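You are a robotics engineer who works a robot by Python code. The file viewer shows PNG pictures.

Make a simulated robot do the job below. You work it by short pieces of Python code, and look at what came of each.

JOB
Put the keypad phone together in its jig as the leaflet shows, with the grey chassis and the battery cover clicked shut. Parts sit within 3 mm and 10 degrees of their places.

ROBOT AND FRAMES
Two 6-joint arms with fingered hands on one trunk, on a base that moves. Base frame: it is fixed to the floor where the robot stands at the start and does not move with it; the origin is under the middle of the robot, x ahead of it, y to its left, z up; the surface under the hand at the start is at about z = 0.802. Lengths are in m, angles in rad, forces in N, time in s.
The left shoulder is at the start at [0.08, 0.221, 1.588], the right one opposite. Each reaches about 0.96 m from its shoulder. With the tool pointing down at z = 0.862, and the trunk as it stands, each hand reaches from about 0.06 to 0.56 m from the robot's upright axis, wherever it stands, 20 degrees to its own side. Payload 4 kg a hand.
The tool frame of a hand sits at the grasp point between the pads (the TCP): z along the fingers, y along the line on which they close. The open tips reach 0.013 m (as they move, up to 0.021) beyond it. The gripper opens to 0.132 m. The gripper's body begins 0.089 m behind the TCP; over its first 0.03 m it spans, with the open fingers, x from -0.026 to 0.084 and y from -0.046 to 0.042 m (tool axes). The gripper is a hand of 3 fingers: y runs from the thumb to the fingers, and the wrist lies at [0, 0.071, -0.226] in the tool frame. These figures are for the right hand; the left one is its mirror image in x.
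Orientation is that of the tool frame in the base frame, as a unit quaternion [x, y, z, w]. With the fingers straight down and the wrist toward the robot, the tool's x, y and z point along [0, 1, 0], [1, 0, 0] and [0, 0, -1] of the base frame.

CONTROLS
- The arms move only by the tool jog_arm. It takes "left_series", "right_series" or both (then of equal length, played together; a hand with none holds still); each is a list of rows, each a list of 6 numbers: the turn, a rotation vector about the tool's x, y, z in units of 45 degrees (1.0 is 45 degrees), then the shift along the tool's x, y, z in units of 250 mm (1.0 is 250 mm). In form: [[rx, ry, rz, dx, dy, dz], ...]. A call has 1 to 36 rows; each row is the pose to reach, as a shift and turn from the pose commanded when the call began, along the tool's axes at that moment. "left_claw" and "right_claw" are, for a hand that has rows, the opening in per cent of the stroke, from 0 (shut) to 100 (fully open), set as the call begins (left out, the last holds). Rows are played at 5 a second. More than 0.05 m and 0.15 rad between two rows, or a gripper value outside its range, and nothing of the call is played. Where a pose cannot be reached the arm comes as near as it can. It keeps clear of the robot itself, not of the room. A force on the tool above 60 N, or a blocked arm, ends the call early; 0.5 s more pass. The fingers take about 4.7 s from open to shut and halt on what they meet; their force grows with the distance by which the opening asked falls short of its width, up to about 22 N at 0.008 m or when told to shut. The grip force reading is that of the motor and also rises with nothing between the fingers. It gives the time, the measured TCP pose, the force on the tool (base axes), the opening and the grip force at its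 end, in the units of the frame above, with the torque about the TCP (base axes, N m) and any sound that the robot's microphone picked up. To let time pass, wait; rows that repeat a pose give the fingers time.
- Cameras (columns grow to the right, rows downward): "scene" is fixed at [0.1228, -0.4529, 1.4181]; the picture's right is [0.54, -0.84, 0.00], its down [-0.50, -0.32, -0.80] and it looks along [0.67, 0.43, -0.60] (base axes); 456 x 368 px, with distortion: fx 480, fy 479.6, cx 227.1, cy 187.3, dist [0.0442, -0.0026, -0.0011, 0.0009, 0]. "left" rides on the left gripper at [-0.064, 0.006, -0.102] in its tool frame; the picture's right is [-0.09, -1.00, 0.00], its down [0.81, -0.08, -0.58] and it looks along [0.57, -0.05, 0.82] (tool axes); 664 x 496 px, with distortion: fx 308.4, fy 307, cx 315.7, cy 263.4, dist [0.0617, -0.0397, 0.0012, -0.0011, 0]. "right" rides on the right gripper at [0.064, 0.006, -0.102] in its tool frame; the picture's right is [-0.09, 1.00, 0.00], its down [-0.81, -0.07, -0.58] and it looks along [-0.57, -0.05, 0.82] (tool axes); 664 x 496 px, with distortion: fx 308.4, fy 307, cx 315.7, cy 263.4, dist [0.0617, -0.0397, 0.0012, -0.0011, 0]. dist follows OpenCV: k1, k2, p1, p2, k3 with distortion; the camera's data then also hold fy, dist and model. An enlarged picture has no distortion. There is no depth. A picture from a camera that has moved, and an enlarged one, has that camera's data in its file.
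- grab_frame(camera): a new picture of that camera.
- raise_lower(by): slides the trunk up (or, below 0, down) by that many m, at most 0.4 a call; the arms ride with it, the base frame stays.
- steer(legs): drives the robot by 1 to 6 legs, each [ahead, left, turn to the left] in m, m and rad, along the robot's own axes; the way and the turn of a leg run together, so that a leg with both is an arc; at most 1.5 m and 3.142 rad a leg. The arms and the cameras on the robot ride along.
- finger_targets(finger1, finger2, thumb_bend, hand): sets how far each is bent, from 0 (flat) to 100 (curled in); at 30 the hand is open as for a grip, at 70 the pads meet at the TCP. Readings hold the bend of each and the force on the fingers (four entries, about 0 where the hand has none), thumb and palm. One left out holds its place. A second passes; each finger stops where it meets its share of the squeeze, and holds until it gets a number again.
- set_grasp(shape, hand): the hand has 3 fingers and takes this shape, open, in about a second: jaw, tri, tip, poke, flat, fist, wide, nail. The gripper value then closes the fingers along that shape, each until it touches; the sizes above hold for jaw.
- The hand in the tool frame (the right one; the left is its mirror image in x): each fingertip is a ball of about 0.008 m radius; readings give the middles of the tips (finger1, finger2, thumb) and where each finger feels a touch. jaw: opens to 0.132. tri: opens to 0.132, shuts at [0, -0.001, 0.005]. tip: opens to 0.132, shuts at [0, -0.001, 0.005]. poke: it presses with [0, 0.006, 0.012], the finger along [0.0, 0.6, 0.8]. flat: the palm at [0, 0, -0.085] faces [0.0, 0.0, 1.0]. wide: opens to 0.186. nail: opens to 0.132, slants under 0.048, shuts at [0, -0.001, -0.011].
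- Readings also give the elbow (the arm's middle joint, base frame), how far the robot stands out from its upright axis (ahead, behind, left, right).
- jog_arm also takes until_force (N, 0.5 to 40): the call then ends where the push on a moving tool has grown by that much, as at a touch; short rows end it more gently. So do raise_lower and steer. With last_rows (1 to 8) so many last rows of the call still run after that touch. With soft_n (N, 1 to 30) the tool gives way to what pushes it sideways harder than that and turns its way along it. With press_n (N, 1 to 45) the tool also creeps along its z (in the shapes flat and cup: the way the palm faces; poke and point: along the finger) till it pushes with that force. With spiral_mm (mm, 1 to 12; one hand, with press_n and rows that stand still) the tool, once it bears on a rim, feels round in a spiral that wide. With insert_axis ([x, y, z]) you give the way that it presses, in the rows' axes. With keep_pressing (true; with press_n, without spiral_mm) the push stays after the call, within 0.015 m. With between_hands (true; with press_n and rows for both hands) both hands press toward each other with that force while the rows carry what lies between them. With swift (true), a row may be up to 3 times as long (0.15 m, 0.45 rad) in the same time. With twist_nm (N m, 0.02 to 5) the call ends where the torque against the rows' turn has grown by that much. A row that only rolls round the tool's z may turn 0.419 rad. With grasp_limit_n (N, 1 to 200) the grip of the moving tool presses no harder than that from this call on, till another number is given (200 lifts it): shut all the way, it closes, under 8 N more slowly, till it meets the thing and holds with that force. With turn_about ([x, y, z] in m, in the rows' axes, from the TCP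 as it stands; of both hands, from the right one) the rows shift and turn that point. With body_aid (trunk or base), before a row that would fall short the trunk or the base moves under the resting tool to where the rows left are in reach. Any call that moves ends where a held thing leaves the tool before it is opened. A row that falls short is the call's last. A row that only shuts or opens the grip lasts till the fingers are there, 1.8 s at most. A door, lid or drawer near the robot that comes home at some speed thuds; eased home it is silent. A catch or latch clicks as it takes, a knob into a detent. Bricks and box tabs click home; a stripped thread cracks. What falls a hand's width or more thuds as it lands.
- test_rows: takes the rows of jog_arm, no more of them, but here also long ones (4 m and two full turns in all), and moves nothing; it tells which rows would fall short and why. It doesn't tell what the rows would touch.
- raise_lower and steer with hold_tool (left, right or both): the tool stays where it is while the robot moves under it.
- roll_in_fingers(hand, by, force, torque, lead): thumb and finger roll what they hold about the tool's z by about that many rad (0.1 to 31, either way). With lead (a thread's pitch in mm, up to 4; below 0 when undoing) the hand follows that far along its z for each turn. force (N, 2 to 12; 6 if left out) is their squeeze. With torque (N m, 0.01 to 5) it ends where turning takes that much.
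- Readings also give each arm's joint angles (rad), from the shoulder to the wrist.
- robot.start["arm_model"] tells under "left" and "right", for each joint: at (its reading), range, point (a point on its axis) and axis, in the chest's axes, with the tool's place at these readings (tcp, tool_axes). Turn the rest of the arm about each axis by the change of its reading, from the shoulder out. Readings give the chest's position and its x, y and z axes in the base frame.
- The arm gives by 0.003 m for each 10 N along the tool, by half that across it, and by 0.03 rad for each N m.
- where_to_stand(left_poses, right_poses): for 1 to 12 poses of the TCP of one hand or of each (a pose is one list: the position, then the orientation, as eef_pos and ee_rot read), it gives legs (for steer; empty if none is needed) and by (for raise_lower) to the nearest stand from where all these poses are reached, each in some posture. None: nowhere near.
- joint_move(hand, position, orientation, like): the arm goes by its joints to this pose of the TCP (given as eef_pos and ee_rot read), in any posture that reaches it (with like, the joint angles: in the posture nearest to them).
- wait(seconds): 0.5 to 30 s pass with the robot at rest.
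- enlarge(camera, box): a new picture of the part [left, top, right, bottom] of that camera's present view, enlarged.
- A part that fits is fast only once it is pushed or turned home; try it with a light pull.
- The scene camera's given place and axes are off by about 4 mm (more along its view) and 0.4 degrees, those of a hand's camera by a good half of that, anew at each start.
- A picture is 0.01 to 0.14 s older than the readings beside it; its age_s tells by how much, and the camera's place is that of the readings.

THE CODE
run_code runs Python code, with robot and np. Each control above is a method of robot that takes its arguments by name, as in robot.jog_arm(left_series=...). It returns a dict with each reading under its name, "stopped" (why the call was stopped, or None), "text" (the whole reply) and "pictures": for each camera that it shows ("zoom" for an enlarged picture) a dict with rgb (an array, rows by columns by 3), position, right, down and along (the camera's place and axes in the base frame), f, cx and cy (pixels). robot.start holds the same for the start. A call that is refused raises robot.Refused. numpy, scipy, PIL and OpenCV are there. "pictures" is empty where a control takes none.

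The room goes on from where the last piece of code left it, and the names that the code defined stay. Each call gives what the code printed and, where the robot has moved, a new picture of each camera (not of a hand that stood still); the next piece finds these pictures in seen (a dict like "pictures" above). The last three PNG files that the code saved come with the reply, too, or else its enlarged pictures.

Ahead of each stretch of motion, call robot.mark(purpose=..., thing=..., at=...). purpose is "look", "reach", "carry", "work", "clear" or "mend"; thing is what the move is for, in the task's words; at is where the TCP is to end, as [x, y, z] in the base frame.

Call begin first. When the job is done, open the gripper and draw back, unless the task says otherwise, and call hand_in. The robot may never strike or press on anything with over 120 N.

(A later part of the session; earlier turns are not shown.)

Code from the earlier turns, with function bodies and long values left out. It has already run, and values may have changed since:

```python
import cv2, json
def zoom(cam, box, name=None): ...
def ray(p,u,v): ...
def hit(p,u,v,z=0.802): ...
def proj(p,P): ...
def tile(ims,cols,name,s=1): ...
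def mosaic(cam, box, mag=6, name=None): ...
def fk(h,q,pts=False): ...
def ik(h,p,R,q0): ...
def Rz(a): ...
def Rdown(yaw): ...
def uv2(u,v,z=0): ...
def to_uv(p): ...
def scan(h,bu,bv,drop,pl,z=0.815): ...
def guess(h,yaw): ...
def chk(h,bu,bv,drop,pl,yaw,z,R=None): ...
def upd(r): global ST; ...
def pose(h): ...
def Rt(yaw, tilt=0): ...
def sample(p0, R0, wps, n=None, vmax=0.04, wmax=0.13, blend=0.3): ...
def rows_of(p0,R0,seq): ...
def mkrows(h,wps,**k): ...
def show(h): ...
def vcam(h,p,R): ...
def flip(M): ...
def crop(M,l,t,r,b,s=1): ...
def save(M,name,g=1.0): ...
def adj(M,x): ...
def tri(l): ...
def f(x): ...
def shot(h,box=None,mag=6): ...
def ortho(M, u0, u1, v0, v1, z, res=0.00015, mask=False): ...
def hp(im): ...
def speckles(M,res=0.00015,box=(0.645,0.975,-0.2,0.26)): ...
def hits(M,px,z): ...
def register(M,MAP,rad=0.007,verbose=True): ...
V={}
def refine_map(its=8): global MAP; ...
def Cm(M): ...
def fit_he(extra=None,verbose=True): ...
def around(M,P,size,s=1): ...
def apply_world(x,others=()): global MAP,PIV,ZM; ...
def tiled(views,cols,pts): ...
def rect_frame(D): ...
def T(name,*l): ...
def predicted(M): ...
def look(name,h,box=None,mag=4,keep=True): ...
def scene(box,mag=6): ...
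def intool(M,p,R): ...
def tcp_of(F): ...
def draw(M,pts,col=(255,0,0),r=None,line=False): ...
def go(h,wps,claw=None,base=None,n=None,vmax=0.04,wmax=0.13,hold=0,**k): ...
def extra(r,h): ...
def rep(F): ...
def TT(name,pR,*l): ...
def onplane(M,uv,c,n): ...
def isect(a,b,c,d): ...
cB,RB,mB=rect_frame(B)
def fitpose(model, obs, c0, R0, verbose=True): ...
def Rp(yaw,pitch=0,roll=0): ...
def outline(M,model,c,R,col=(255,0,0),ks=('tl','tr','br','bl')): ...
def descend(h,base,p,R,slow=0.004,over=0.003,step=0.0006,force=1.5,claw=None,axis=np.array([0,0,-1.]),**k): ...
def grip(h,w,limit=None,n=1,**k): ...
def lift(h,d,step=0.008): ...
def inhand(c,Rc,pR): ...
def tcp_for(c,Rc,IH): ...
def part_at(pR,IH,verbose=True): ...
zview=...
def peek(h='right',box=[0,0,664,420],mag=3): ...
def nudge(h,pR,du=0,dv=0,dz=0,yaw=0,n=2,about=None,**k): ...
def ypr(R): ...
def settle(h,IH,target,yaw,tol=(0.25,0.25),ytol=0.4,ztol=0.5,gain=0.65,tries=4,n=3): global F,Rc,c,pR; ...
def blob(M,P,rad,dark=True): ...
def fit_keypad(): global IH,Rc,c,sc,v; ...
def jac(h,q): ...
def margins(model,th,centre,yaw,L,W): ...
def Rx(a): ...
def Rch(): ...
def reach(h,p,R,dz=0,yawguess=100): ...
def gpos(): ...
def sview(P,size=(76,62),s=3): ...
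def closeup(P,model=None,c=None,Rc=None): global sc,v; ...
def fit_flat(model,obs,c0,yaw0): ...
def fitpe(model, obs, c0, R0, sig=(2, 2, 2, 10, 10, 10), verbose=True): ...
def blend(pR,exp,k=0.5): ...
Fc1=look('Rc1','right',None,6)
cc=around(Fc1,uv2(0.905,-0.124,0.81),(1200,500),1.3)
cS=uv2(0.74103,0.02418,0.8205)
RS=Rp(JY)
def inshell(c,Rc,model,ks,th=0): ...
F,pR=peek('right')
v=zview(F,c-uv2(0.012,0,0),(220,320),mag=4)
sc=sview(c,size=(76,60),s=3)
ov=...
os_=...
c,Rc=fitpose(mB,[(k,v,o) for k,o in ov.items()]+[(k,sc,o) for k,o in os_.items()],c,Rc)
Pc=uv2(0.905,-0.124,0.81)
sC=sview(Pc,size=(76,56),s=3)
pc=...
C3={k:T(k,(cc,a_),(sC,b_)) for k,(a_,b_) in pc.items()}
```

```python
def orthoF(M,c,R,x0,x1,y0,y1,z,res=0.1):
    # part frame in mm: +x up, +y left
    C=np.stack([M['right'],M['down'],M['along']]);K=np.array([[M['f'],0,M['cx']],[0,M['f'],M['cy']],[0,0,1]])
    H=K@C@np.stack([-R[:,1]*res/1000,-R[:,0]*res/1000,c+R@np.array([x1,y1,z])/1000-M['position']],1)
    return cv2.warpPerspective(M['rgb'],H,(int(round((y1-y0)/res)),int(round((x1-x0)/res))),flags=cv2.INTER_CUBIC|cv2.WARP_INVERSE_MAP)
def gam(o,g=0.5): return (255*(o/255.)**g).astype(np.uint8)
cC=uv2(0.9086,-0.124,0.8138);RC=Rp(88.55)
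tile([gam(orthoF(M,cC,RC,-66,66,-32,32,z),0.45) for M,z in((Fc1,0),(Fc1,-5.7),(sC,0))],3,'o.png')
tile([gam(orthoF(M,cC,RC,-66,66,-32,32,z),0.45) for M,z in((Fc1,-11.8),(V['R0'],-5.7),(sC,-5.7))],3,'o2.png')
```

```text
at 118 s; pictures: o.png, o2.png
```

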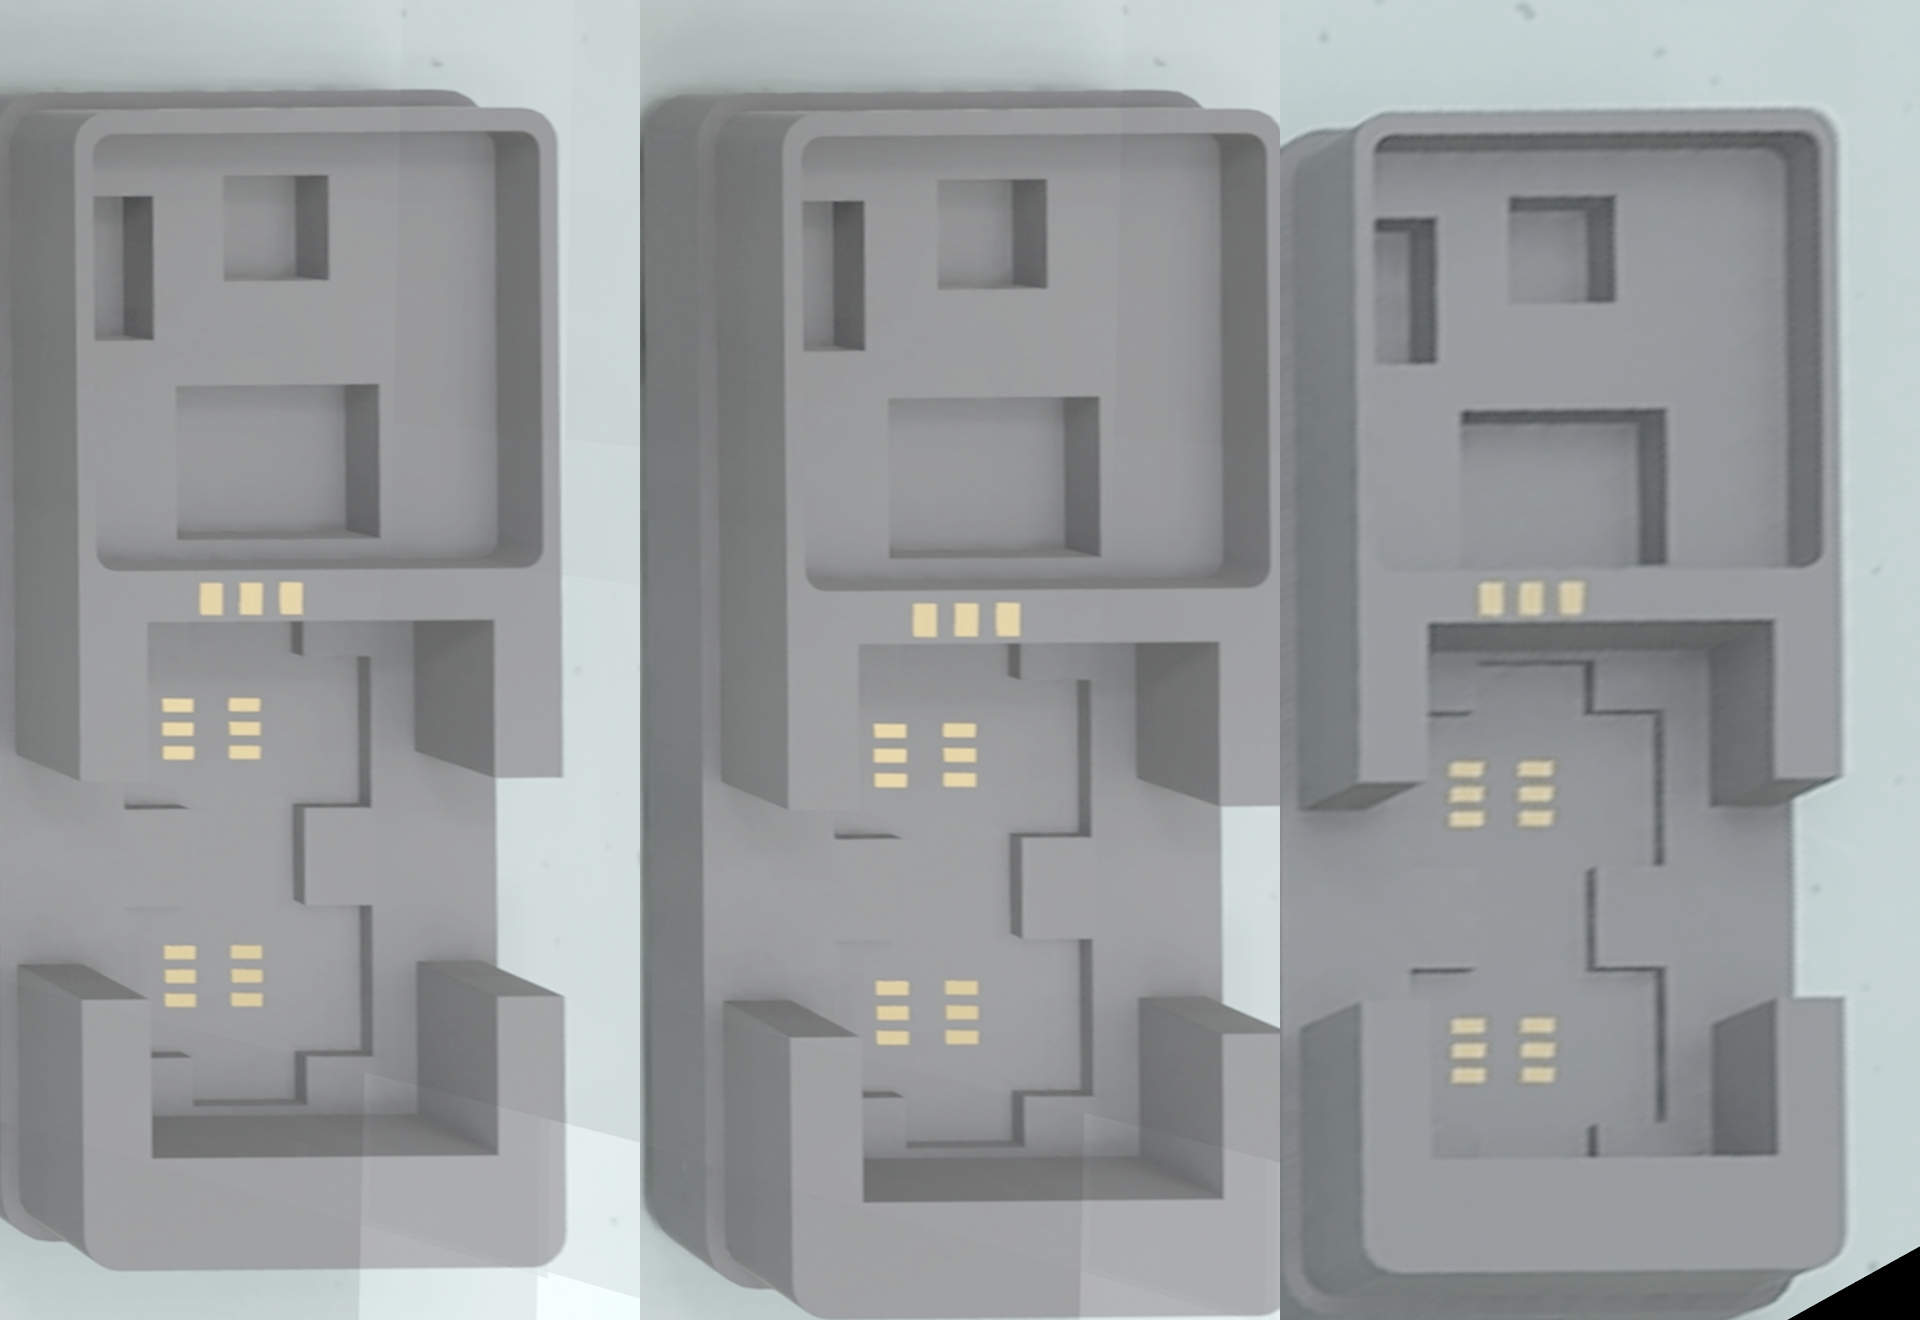

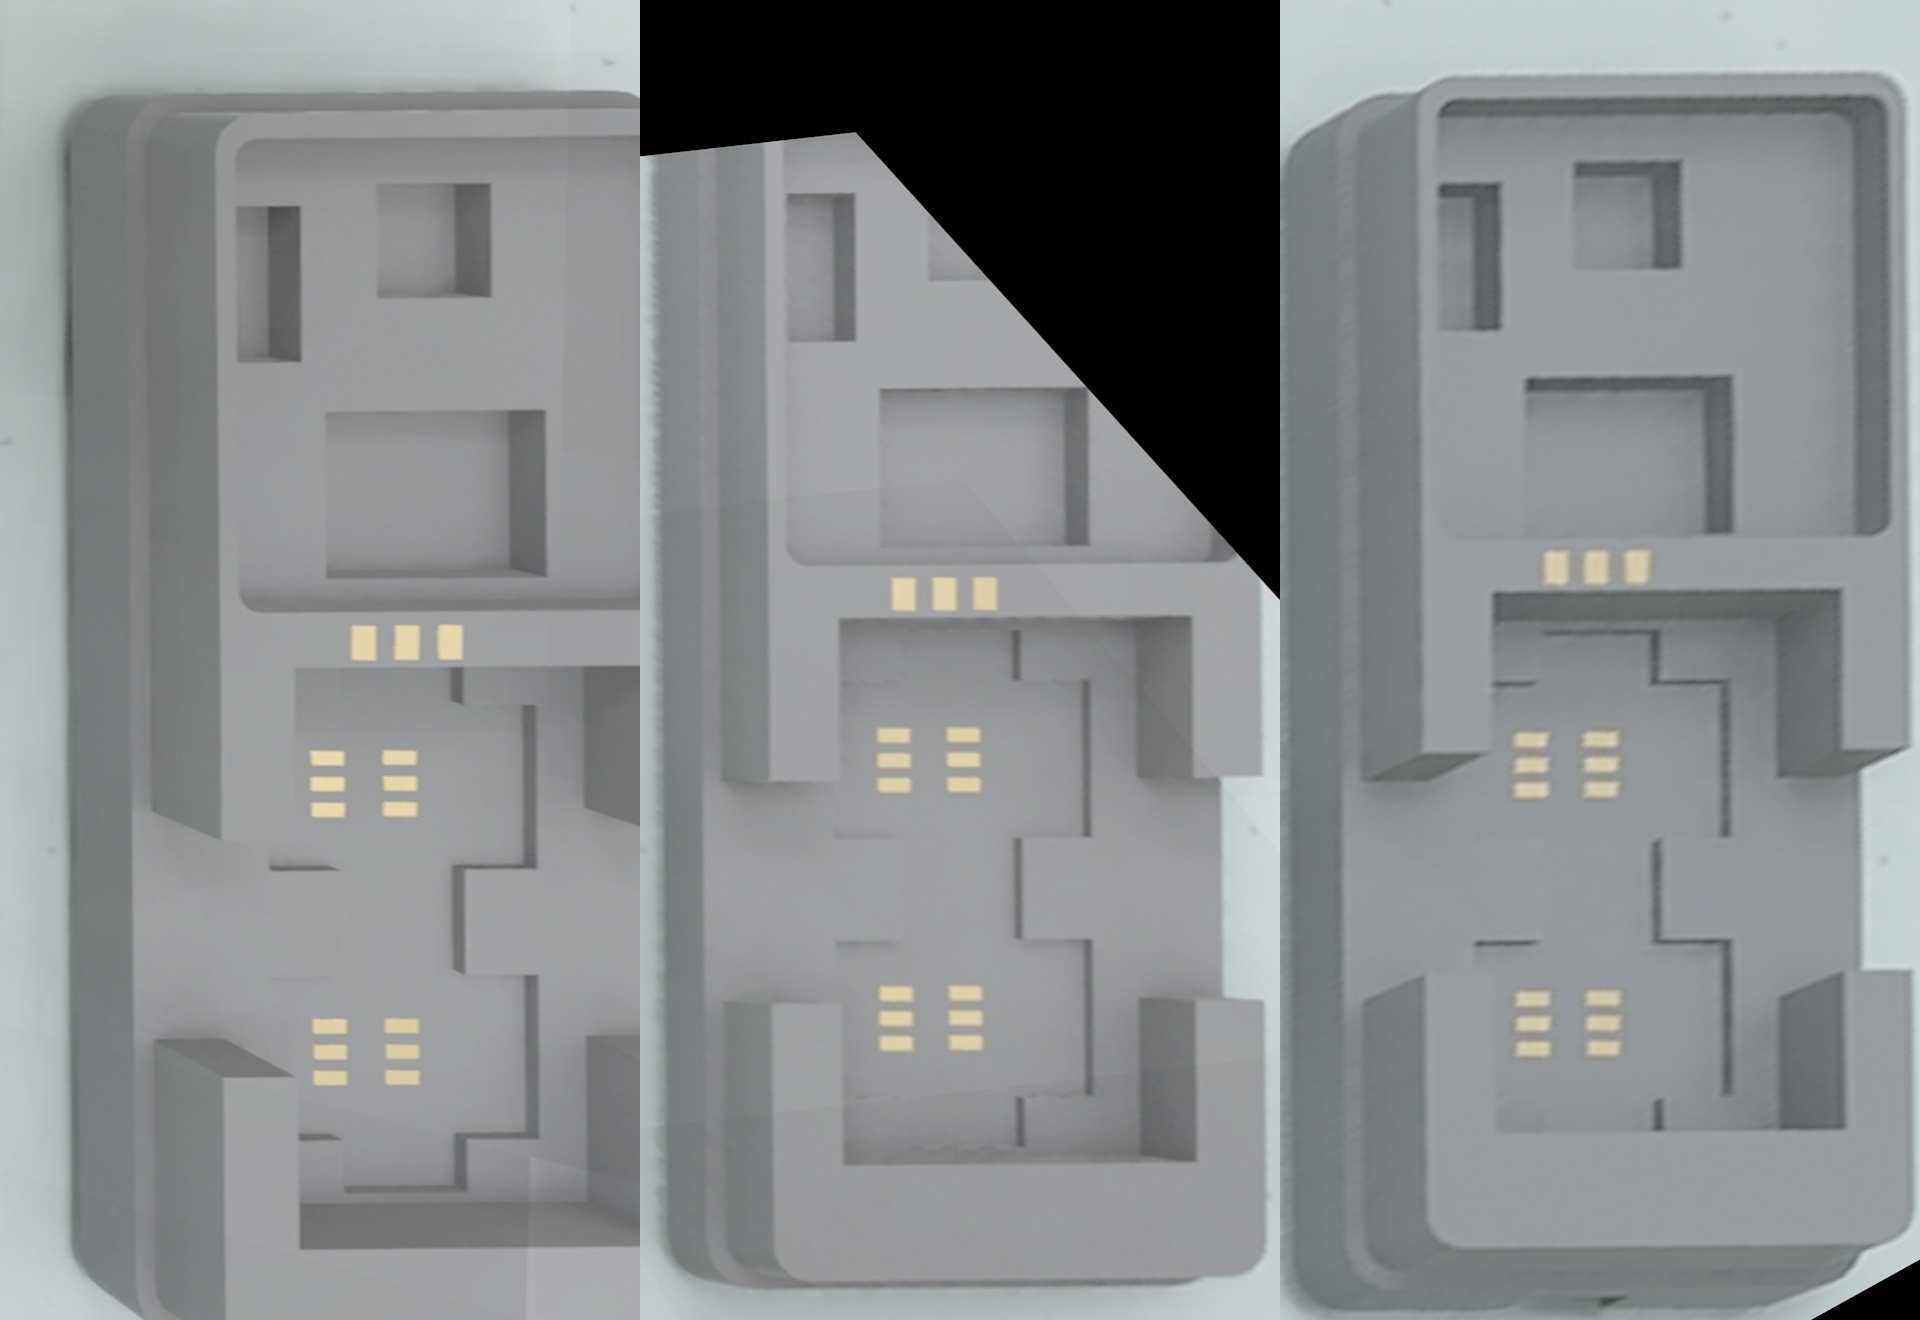

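```python
cC=cC+RC@np.array([-0.00295,-0.00005,0]);RC=Rp(89.02)
mC={k:RC.T@(P-cC) for k,P in C3.items()}
for k,(x,y) in dict(tl=(1,1),tr=(1,-1),bl=(-1,1),br=(-1,-1)).items():
    mC[k]=np.array([0.058*x,0.0241*y,0]);mC['k'+k]=np.array([0.0599*x,0.026*y,-0.0057]);mC['z'+k]=np.array([0.0599*x,0.026*y,-0.0118])
print(to_uv(cC)*1000);print({k:(x*1000).round(1).tolist() for k,x in mC.items()})
gpJ=np.array([0.0007,-0.0015,0.007])
Rg=Rt(179.02);pg=cC+RC@np.array([0.0135,0,-0.0001])-Rg@gpJ;print(to_uv(pg)*1000)
p1=pR[0]+[0,0,0.036]
wps=[(p1,pR[1]),(pg+[0,0,0.03],Rg),(pg,Rg)]
seq=sample(*pR,wps);print(len(seq))
print(robot.test_rows(right_series=rows_of(*pR,seq))['text'])
print(reach('right',pg,Rg,0,179))
```

```text
[ 908.5753 -126.9503  813.8   ]
{'cm_tr': [51.1, -5.2, -3.1], 'cm_br': [40.4, -5.1, -3.0], 'cm_tl': [51.1, 5.4, -2.9], 'cm_bl': [40.5, 5.3, -3.0], 'mo_tr': [49.2, 12.4, -3.3], 'mo_br': [34.5, 12.9, -3.1], 'sp_tr': [29.7, -10.2, -3.1], 'sp_tl': [29.6, 10.0, -3.3], 'bb_tr': [6.8, -17.6, -0.3], 'bb_tl': [6.7, 16.9, -0.2], 'bb_br': [-46.6, -17.0, 0.1], 'bb_bl': [-46.6, 17.3, 0.1], 'gR1o': [-8.9, -23.9, 0.1], 'gR1i': [-8.9, -17.4, -0.2], 'gR2o': [-31.0, -24.1, -0.1], 'gR2i': [-30.9, -17.4, -0.2], 'gL1i': [-8.8, 17.8, 0.3], 'gL1o': [-8.8, 24.3, 0.2], 'gL2i': [-30.9, 17.5, 0.0], 'gL2o': [-30.8, 24.3, -0.1], 's1_tr': [0.8, -12.9, -5.8], 's1_br': [-14.8, -12.7, -5.7], 's2_tr': [-25.1, -12.7, -5.8], 's2_br': [-40.7, -12.5, -5.6], 'ch_r1': [-14.8, -6.2, -6.1], 'ch_r2': [-25.0, -6.1, -5.9], 'ch_l2': [-25.3, 7.2, -5.3], 's2_tl': [-25.3, 13.1, -5.5], 'g1': [9.2, 2.8, -0.1], 'g2': [9.1, 6.9, 0.0], 'g3': [9.1, 10.9, -0.0], 'p1': [-7.0, -1.1, -6.7], 'p2': [-7.0, 5.9, -6.7], 'p3': [-32.9, -1.1, -6.7], 'p4': [-32.9, 5.9, -6.7], 'gL1b': [-9.1, 23.7, -5.6], 'gL2b': [-31.0, 24.1, -5.4],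 'tl': [58.0, 24.1, 0.0], 'ktl': [59.9, 26.0, -5.7], 'ztl': [59.9, 26.0, -11.8], 'tr': [58.0, -24.1, 0.0], 'ktr': [59.9, -26.0, -5.7], 'ztr': [59.9, -26.0, -11.8], 'bl': [-58.0, 24.1, 0.0], 'kbl': [-59.9, 26.0, -5.7], 'zbl': [-59.9, 26.0, -11.8], 'br': [-58.0, -24.1, 0.0], 'kbr': [-59.9, -26.0, -5.7], 'zbr': [-59.9, -26.0, -11.8]}
[ 907.3184 -112.7267  820.7   ]
16
every row is in reach
right fingertips at the last pose, as now bent (base frame): [[0.845, -0.278, 0.832], [0.849, -0.255, 0.832], [0.899, -0.277, 0.833]]
(array([-0.16,  0.27,  1.08, -0.2 , -0.67, -2.83]), np.float64(0.0))
at 118 s; pictures: scene
```

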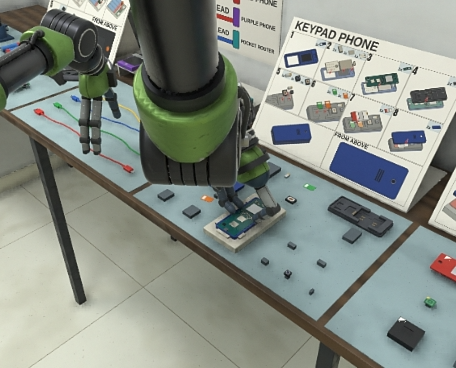

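```python
robot.mark(purpose='clear',thing='circuit board',at=[float(x) for x in p1])
r=go('right',[(p1,pR[1],0.02)],base=pR,n=4)
R1_=pR[1]
robot.mark(purpose='reach',thing='grey chassis',at=[float(x) for x in pg])
r=upd(robot.set_grasp(shape='jaw',hand='right'));show('right')
ph=pg+[0,0,0.02]
r=go('right',[(ph+uv2(-0.02,0.015,0.016),Rt(170)),(ph,Rg,0.012)],base=(p1,R1_),claw=0.058,hold=1)
F,pR=peek('right',box=[0,0,664,496])
print(inhand(cC,RC,pR))
v=zview(F,cC,(260,330),mag=4);save(outline(v,mC,cC,RC),'v.png',0.6)
sc=sview(cC,size=(76,60),s=3);save(outline(sc,mC,cC,RC),'s.png',0.6)
```

```text
right t 119.6 uvz [0.7406 0.0248 0.8563] yaw 89.88 zaxis [-0.0158 -0.0255 -0.9996] F [-0.6, 0.1, 0.1] T [0.0, -0.01, 0.0] w 0.0362 gf 0.1 [0.0, 0.1, 0.0, 0.0, 0.0, 0.1] stopped None
  tips [[0.0123, 0.0264, -0.0113], [-0.012, 0.0263, -0.0108], [0.0001, -0.0268, -0.0118]] bend [64.0, 64.0, 48.0] q [-0.67, 0.246, 0.0, 1.22, -0.565, -1.93, -0.958]
right t 120.5 uvz [0.7404 0.0249 0.8564] yaw 89.88 zaxis [-0.0158 -0.0255 -0.9996] F [1.7, 0.1, 0.2] T [-0.03, 0.02, 0.0] w 0.1315 gf 0.1 [0.0, 0.0, 0.0, 0.1, 0.0, 0.0] stopped None
right t 124.3 uvz [ 0.9074 -0.113   0.8392] yaw 178.59 zaxis [ 0.0026  0.003  -1.    ] F [-0.1, 0.2, -0.5] T [0.0, 0.0, -0.05] w 0.0577 gf 0.0 [0.0, 0.0, 0.1, 0.0, 0.0, 0.1] stopped None
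  tips [[0.0125, 0.037, 0.0054], [-0.0125, 0.0374, 0.0052], [-0.0002, -0.0387, 0.0039]] bend [52.0, 52.0, 52.0] q [-0.164, 0.23, 0.0, 1.199, -0.194, -0.747, -2.836]
reg 188 163 rms px 0.19 [-0.9  1.1  0.1  1.  -0.3  1.2]
seen tcp [ 905.74 -111.79  840.45] yaw 178.77 zaxis [ 0.0017  0.003  -1.    ] minus reading [-1.61  1.22  1.25]
(array([ 0.0152, -0.0031,  0.0266]), array([[-1.    ,  0.0044, -0.003 ],
       [ 0.0044,  1.    , -0.0016],
       [ 0.003 , -0.0016, -1.    ]]))
at 124 s; pictures: scene, right, v.png, s.png
```

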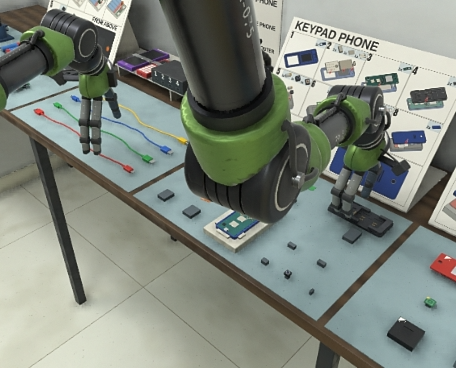

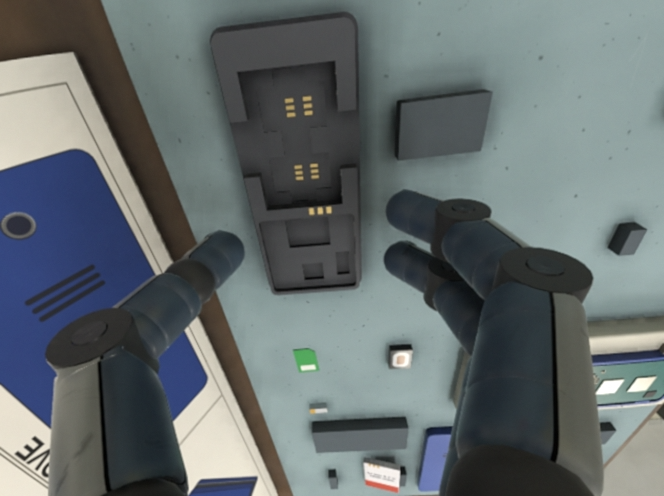

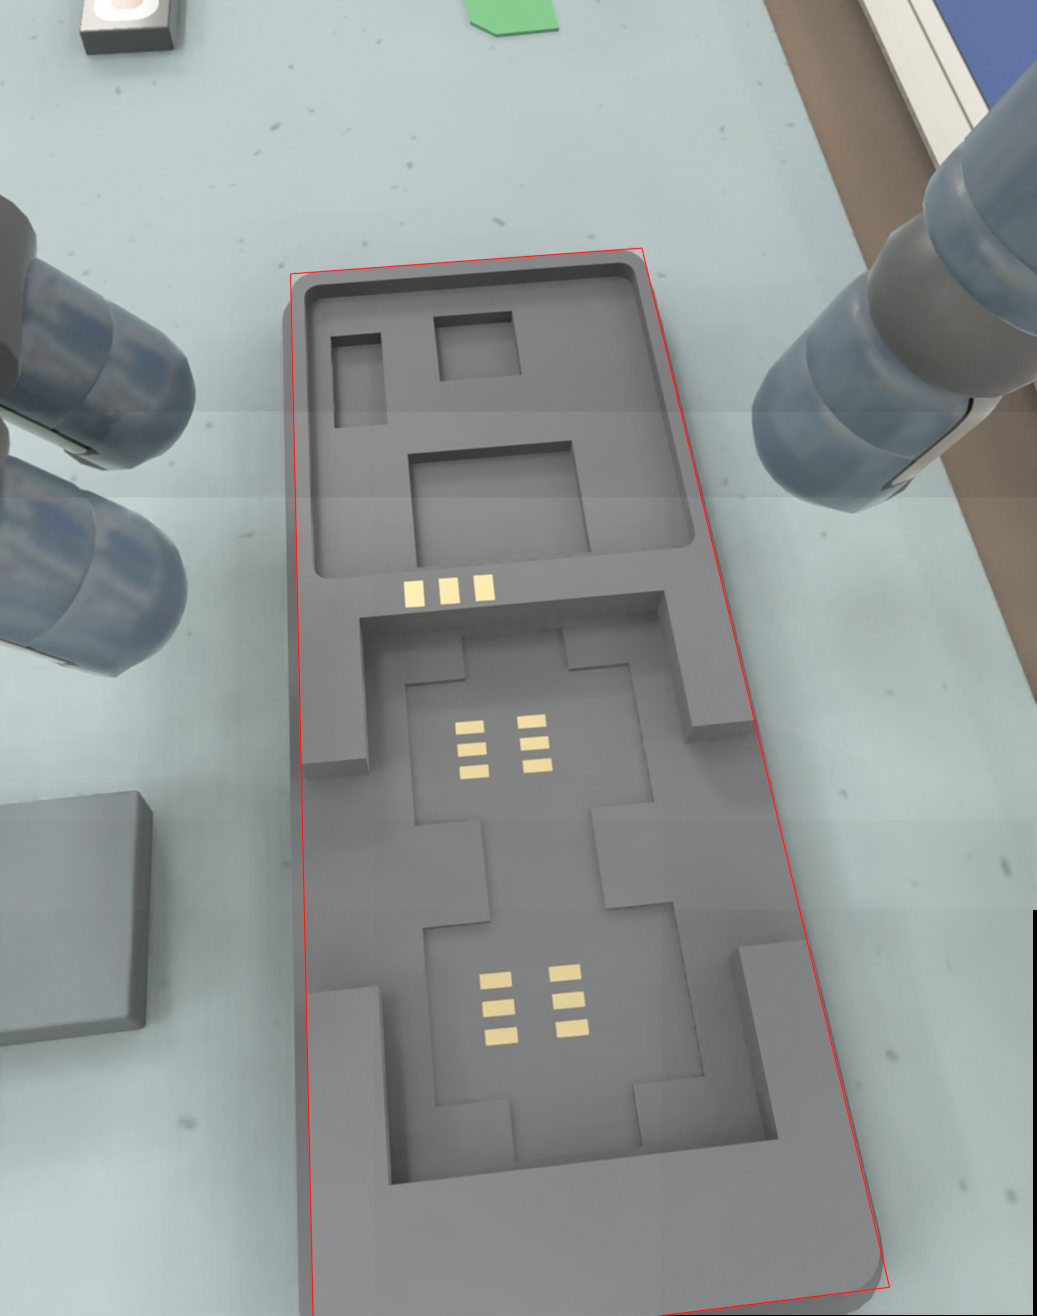

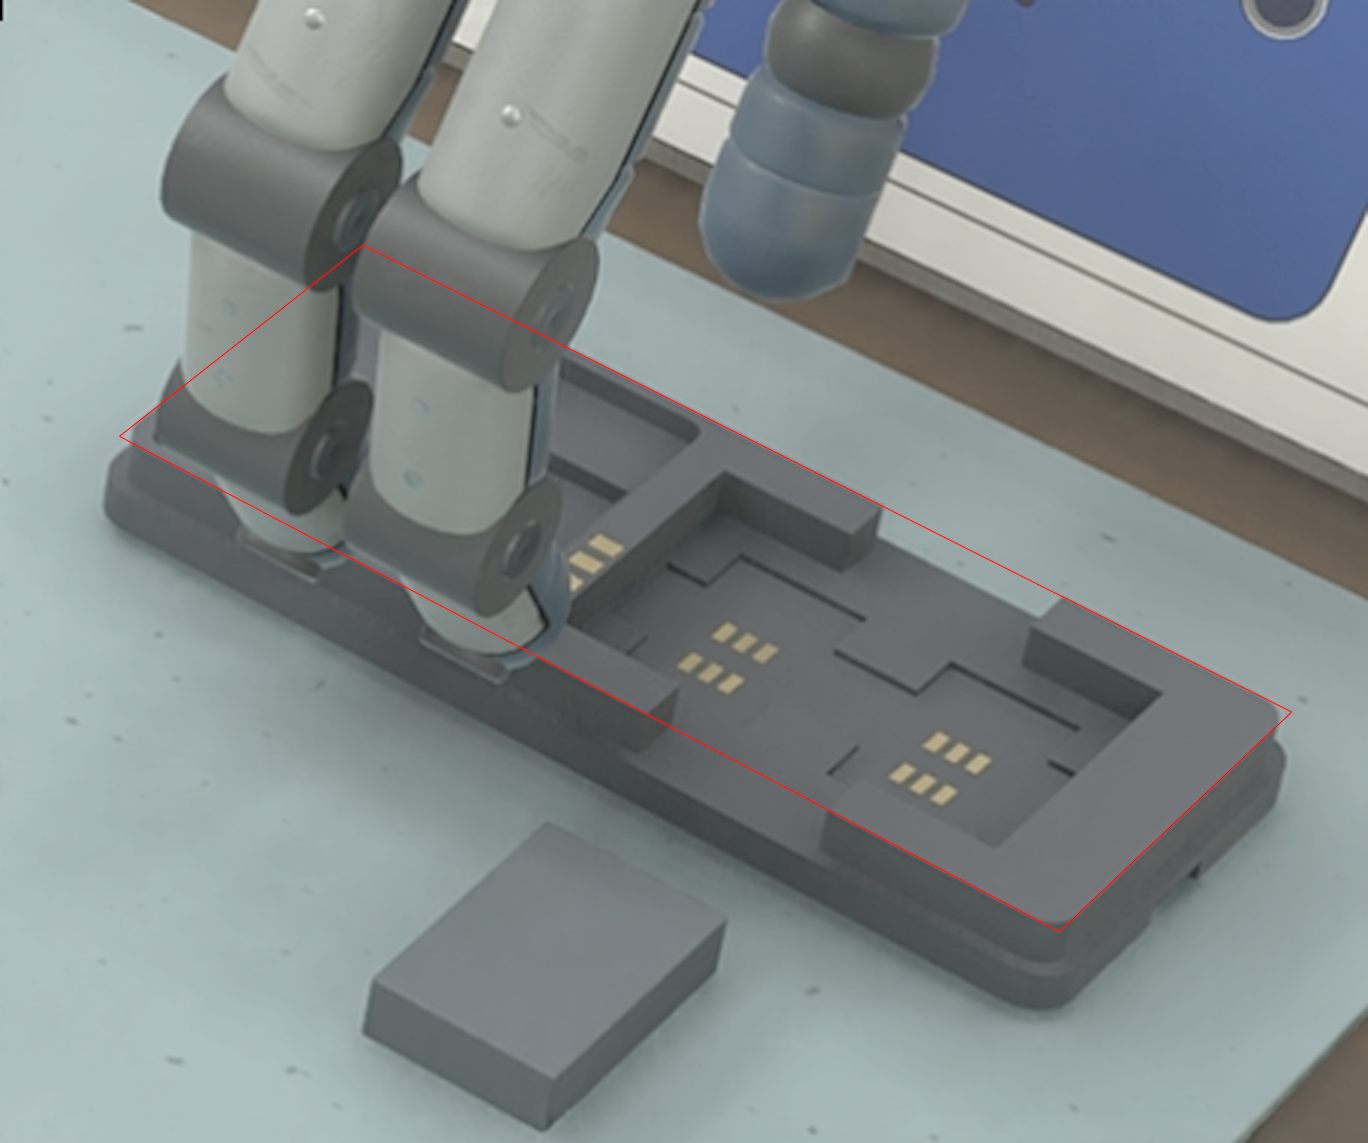

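```python
Fc2=look('Rc2','right',None,6);vC=v
def loc(M,px,z): return RC.T@(onplane(M,px,cC+RC[:,2]*z/1000,RC[:,2])-cC)
pp=dict(cm_tl=((433,317),-3.1),cm_tr=((512,311),-3.1),cm_bl=((440,381),-3.1),cm_br=((522,375),-3.1),mo_tl=((330,337),-3.1),mo_tr=((381,333),-3.1),mo_bl=((334,428),-3.1),mo_br=((388,424),-3.1),sp_tl=((407,454),-3.1),sp_tr=((571,441),-3.1),
bb_tl=((360,618),0),bb_tr=((664,590),0),bb_bl=((390,1184),0),bb_br=((778,1139),0),
s1_tl=((404,684),-5.7),s1_tr=((629,663),-5.7),s1_bl=((414,826),-5.7),s1_br=((655,801),-5.7),s2_tl=((422,928),-5.7),s2_tr=((673,902),-5.7),s2_bl=((435,1107),-5.7),s2_br=((705,1076),-5.7),
ch_l1=((480,819),-5.7),ch_r1=((593,809),-5.7),ch_l2=((489,920),-5.7),ch_r2=((606,908),-5.7),ch_tl=((461,637),-5.7),ch_tr=((563,628),-5.7))
for k,(px,z) in pp.items(): print(k,(loc(vC,px,z)*1000).round(2),(mC[k]*1000).round(2) if k in mC else '')
r=go('right',[(pg,Rg,0.008)],base=pR,claw=0.055,hold=2)
F,pR=peek('right')
print(inhand(cC,RC,pR))
v=zview(F,cC+RC[:,0]*0.012,(260,200),mag=4);save(outline(v,mC,cC,RC),'v.png',0.6)
sc=sview(cC,size=(76,60),s=3);save(outline(sc,mC,cC,RC),'s.png',0.6)
```

```text
reg 222 173 rms px 0.31 [-0.8  1.1  0.1  1.  -0.2  1.1]
cm_tl [51.1   5.32 -3.1 ] [51.07  5.42 -2.94]
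cm_tr [51.1  -5.43 -3.1 ] [51.12 -5.23 -3.12]
cm_bl [40.47  5.29 -3.1 ] [40.45  5.26 -3.02]
cm_br [40.39 -5.46 -3.1 ] [40.45 -5.14 -3.03]
mo_tl [49.04 19.28 -3.1 ] 
mo_tr [49.06 12.47 -3.1 ] [49.21 12.36 -3.33]
mo_bl [34.5  19.29 -3.1 ] 
mo_br [34.45 12.44 -3.1 ] [34.48 12.85 -3.05]
sp_tl [29.75 10.35 -3.1 ] [29.64 10.03 -3.32]
sp_tr [ 29.68 -10.34  -3.1 ] [ 29.72 -10.17  -3.06]
bb_tl [ 6.81 17.14  0.  ] [ 6.73 16.92 -0.25]
bb_tr [  6.89 -17.42   0.  ] [  6.78 -17.57  -0.29]
bb_bl [-46.66  17.13   0.  ] [-46.61  17.27   0.13]
bb_br [-46.69 -17.39   0.  ] [-46.64 -17.02   0.13]
s1_tl [ 0.89 12.83 -5.7 ] 
s1_tr [  0.89 -12.97  -5.7 ] [  0.82 -12.86  -5.82]
s1_bl [-14.87  12.86  -5.7 ] 
s1_br [-14.78 -13.04  -5.7 ] [-14.81 -12.72  -5.69]
s2_tl [-25.   12.8  -5.7] [-25.3   13.07  -5.47]
s2_tr [-25.03 -12.98  -5.7 ] [-25.08 -12.72  -5.75]
s2_bl [-40.75  12.8   -5.7 ] 
s2_br [-40.73 -12.98  -5.7 ] [-40.73 -12.54  -5.6 ]
ch_l1 [-14.83   5.83  -5.7 ] 
ch_r1 [-14.96  -6.29  -5.7 ] [-14.85  -6.17  -6.1 ]
ch_l2 [-24.91   5.97  -5.7 ] [-25.33   7.21  -5.29]
ch_r2 [-24.93  -6.05  -5.7 ] [-25.01  -6.13  -5.95]
ch_tl [ 5.92  5.86 -5.7 ] 
ch_tr [ 5.88 -6.06 -5.7 ] 
right t 125.8 uvz [ 0.9096 -0.1141  0.8212] yaw 178.92 zaxis [ 0.003  -0.0026 -1.    ] F [-0.4, 0.5, 0.0] T [0.01, 0.04, -0.03] w 0.0547 gf 0.0 [0.0, 0.0, 0.0, 0.0, 0.1, 0.0] stopped None
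  tips [[0.0123, 0.035, 0.0051], [-0.012, 0.0346, 0.0048], [-0.0003, -0.0361, 0.0038]] bend [54.0, 54.0, 53.0] q [-0.162, 0.253, 0.0, 1.112, -0.208, -0.682, -2.826]
  ! left_mean force: [-0.15, 0.24, 0.05]
  ! right_mean force: [-0.17, 0.1, -0.25]
reg 125 108 rms px 0.23 [-1.1  1.3 -0.8 -0.5  0.2  0.9]
seen tcp [ 908.09 -112.56  822.12] yaw 179.07 zaxis [ 0.0038 -0.0013 -1.    ] minus reading [-1.49  1.57  0.92]
(array([ 0.0144, -0.0007,  0.0083]), array([[-1.    , -0.0009,  0.0012],
       [-0.0009,  1.    , -0.0038],
       [-0.0012, -0.0038, -1.    ]]))
at 126 s; pictures: scene, right, v.png, s.png
```

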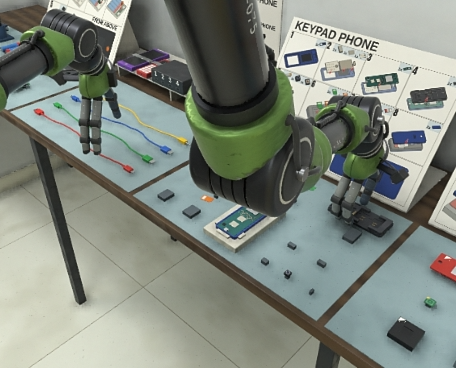

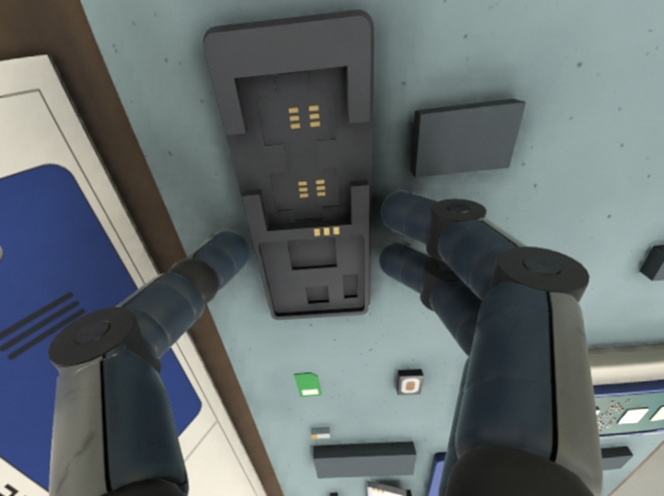

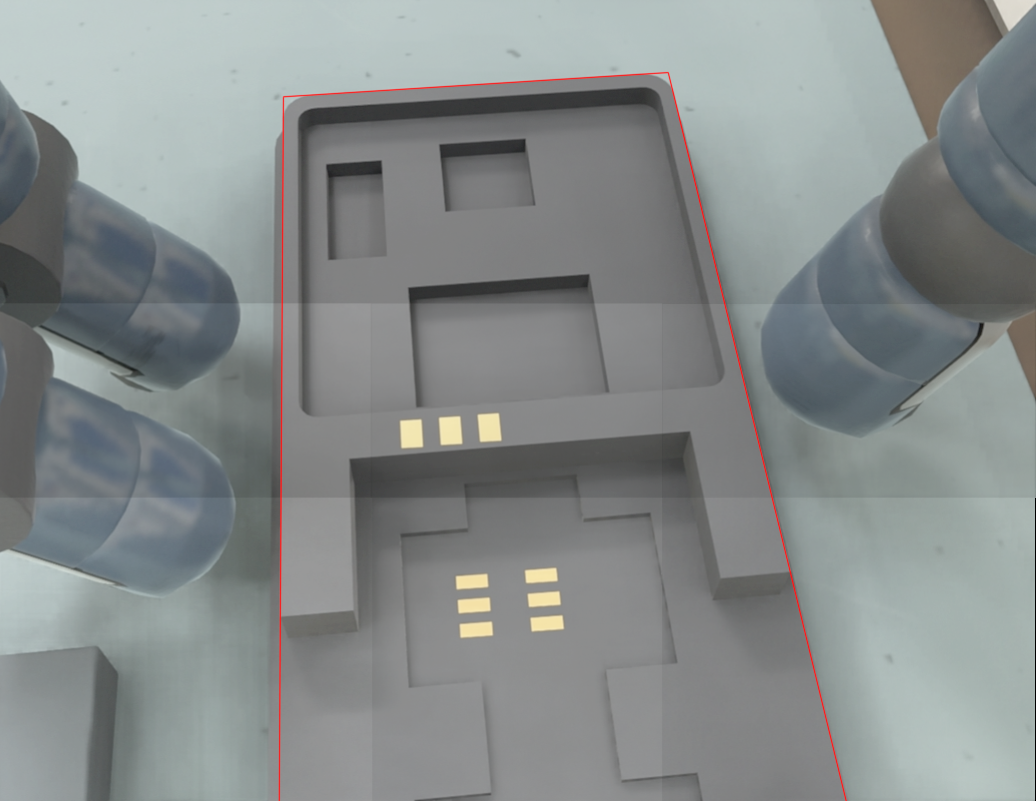

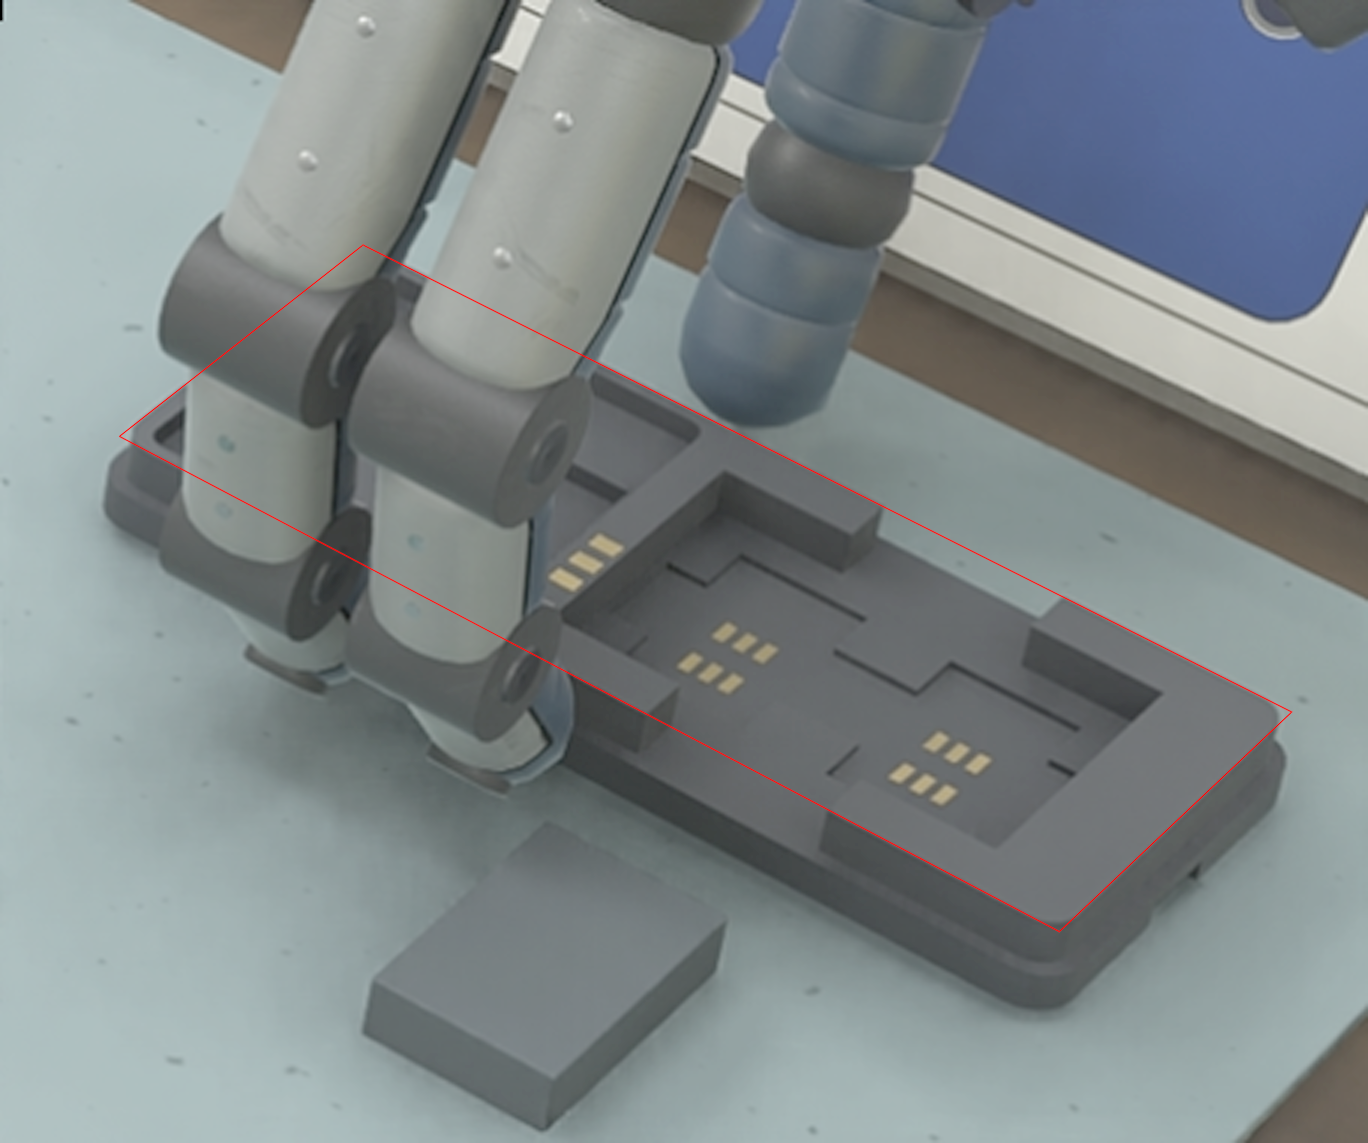

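```python
for k,(px,z) in pp.items(): mC[k]=loc(vC,px,z)+[0,0.00007,0]
mC['sp_bl']=np.array([0.0141,0.01035,-0.0031]);mC['sp_br']=np.array([0.0141,-0.01035,-0.0031])
r=nudge('right',pR,-0.6,0,-1.6,n=2)
r=grip('right',0.0,10,n=4)
F,pR=peek('right')
print(inhand(cC,RC,pR))
v=zview(F,cC+RC[:,0]*0.012,(260,200),mag=4);save(outline(v,mC,cC,RC),'v.png',0.6)
sc=sview(cC,size=(76,60),s=3);save(outline(sc,mC,cC,RC),'s.png',0.6)
```

```text
right t 126.5 uvz [ 0.9083 -0.1156  0.8197] yaw 178.92 zaxis [ 0.003  -0.0026 -1.    ] F [0.1, -0.1, 0.0] T [0.01, 0.02, 0.01] w 0.0547 gf 0.0 [0.0, 0.0, 0.0, 0.1, 0.0, 0.0] stopped None
  tips [[0.0123, 0.035, 0.0051], [-0.012, 0.0346, 0.0048], [-0.0003, -0.0361, 0.0038]] bend [54.0, 54.0, 53.0] q [-0.162, 0.251, 0.0, 1.11, -0.208, -0.677, -2.824]
right t 128.0 uvz [ 0.9083 -0.1156  0.8201] yaw 178.92 zaxis [ 0.0059 -0.0024 -1.    ] F [0.2, -1.2, 0.8] T [-0.02, -0.04, 0.0] w 0.044 gf 9.9 [4.4, 4.4, 0.1, 0.0, 9.2, 0.0] stopped None
  tips [[0.0122, 0.0295, 0.0046], [-0.0125, 0.0298, 0.0051], [-0.0001, -0.0297, 0.0036]] bend [57.0, 57.0, 56.0] q [-0.162, 0.25, 0.0, 1.112, -0.209, -0.677, -2.824]
  ! left_mean force: [-0.04, -0.19, -0.13]
  ! right_mean force: [-0.12, -0.05, 0.66]
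  ! right_touch: [[0.0109, 0.024, 0.0064], [-0.0126, 0.024, 0.0067], [0.0006, -0.0238, 0.006]]
reg 121 102 rms px 0.22 [-1.3  0.2 -1.5 -1.6 -0.3  1.4]
seen tcp [ 907.01 -113.06  820.85] yaw 179.08 zaxis [ 0.0053 -0.0013 -1.    ] minus reading [-1.31  2.51  0.75]
(array([ 0.0138, -0.0018,  0.0071]), array([[-1.    , -0.001 ,  0.0012],
       [-0.001 ,  1.    , -0.0053],
       [-0.0012, -0.0053, -1.    ]]))
at 128 s; pictures: scene, right, v.png, s.png
```

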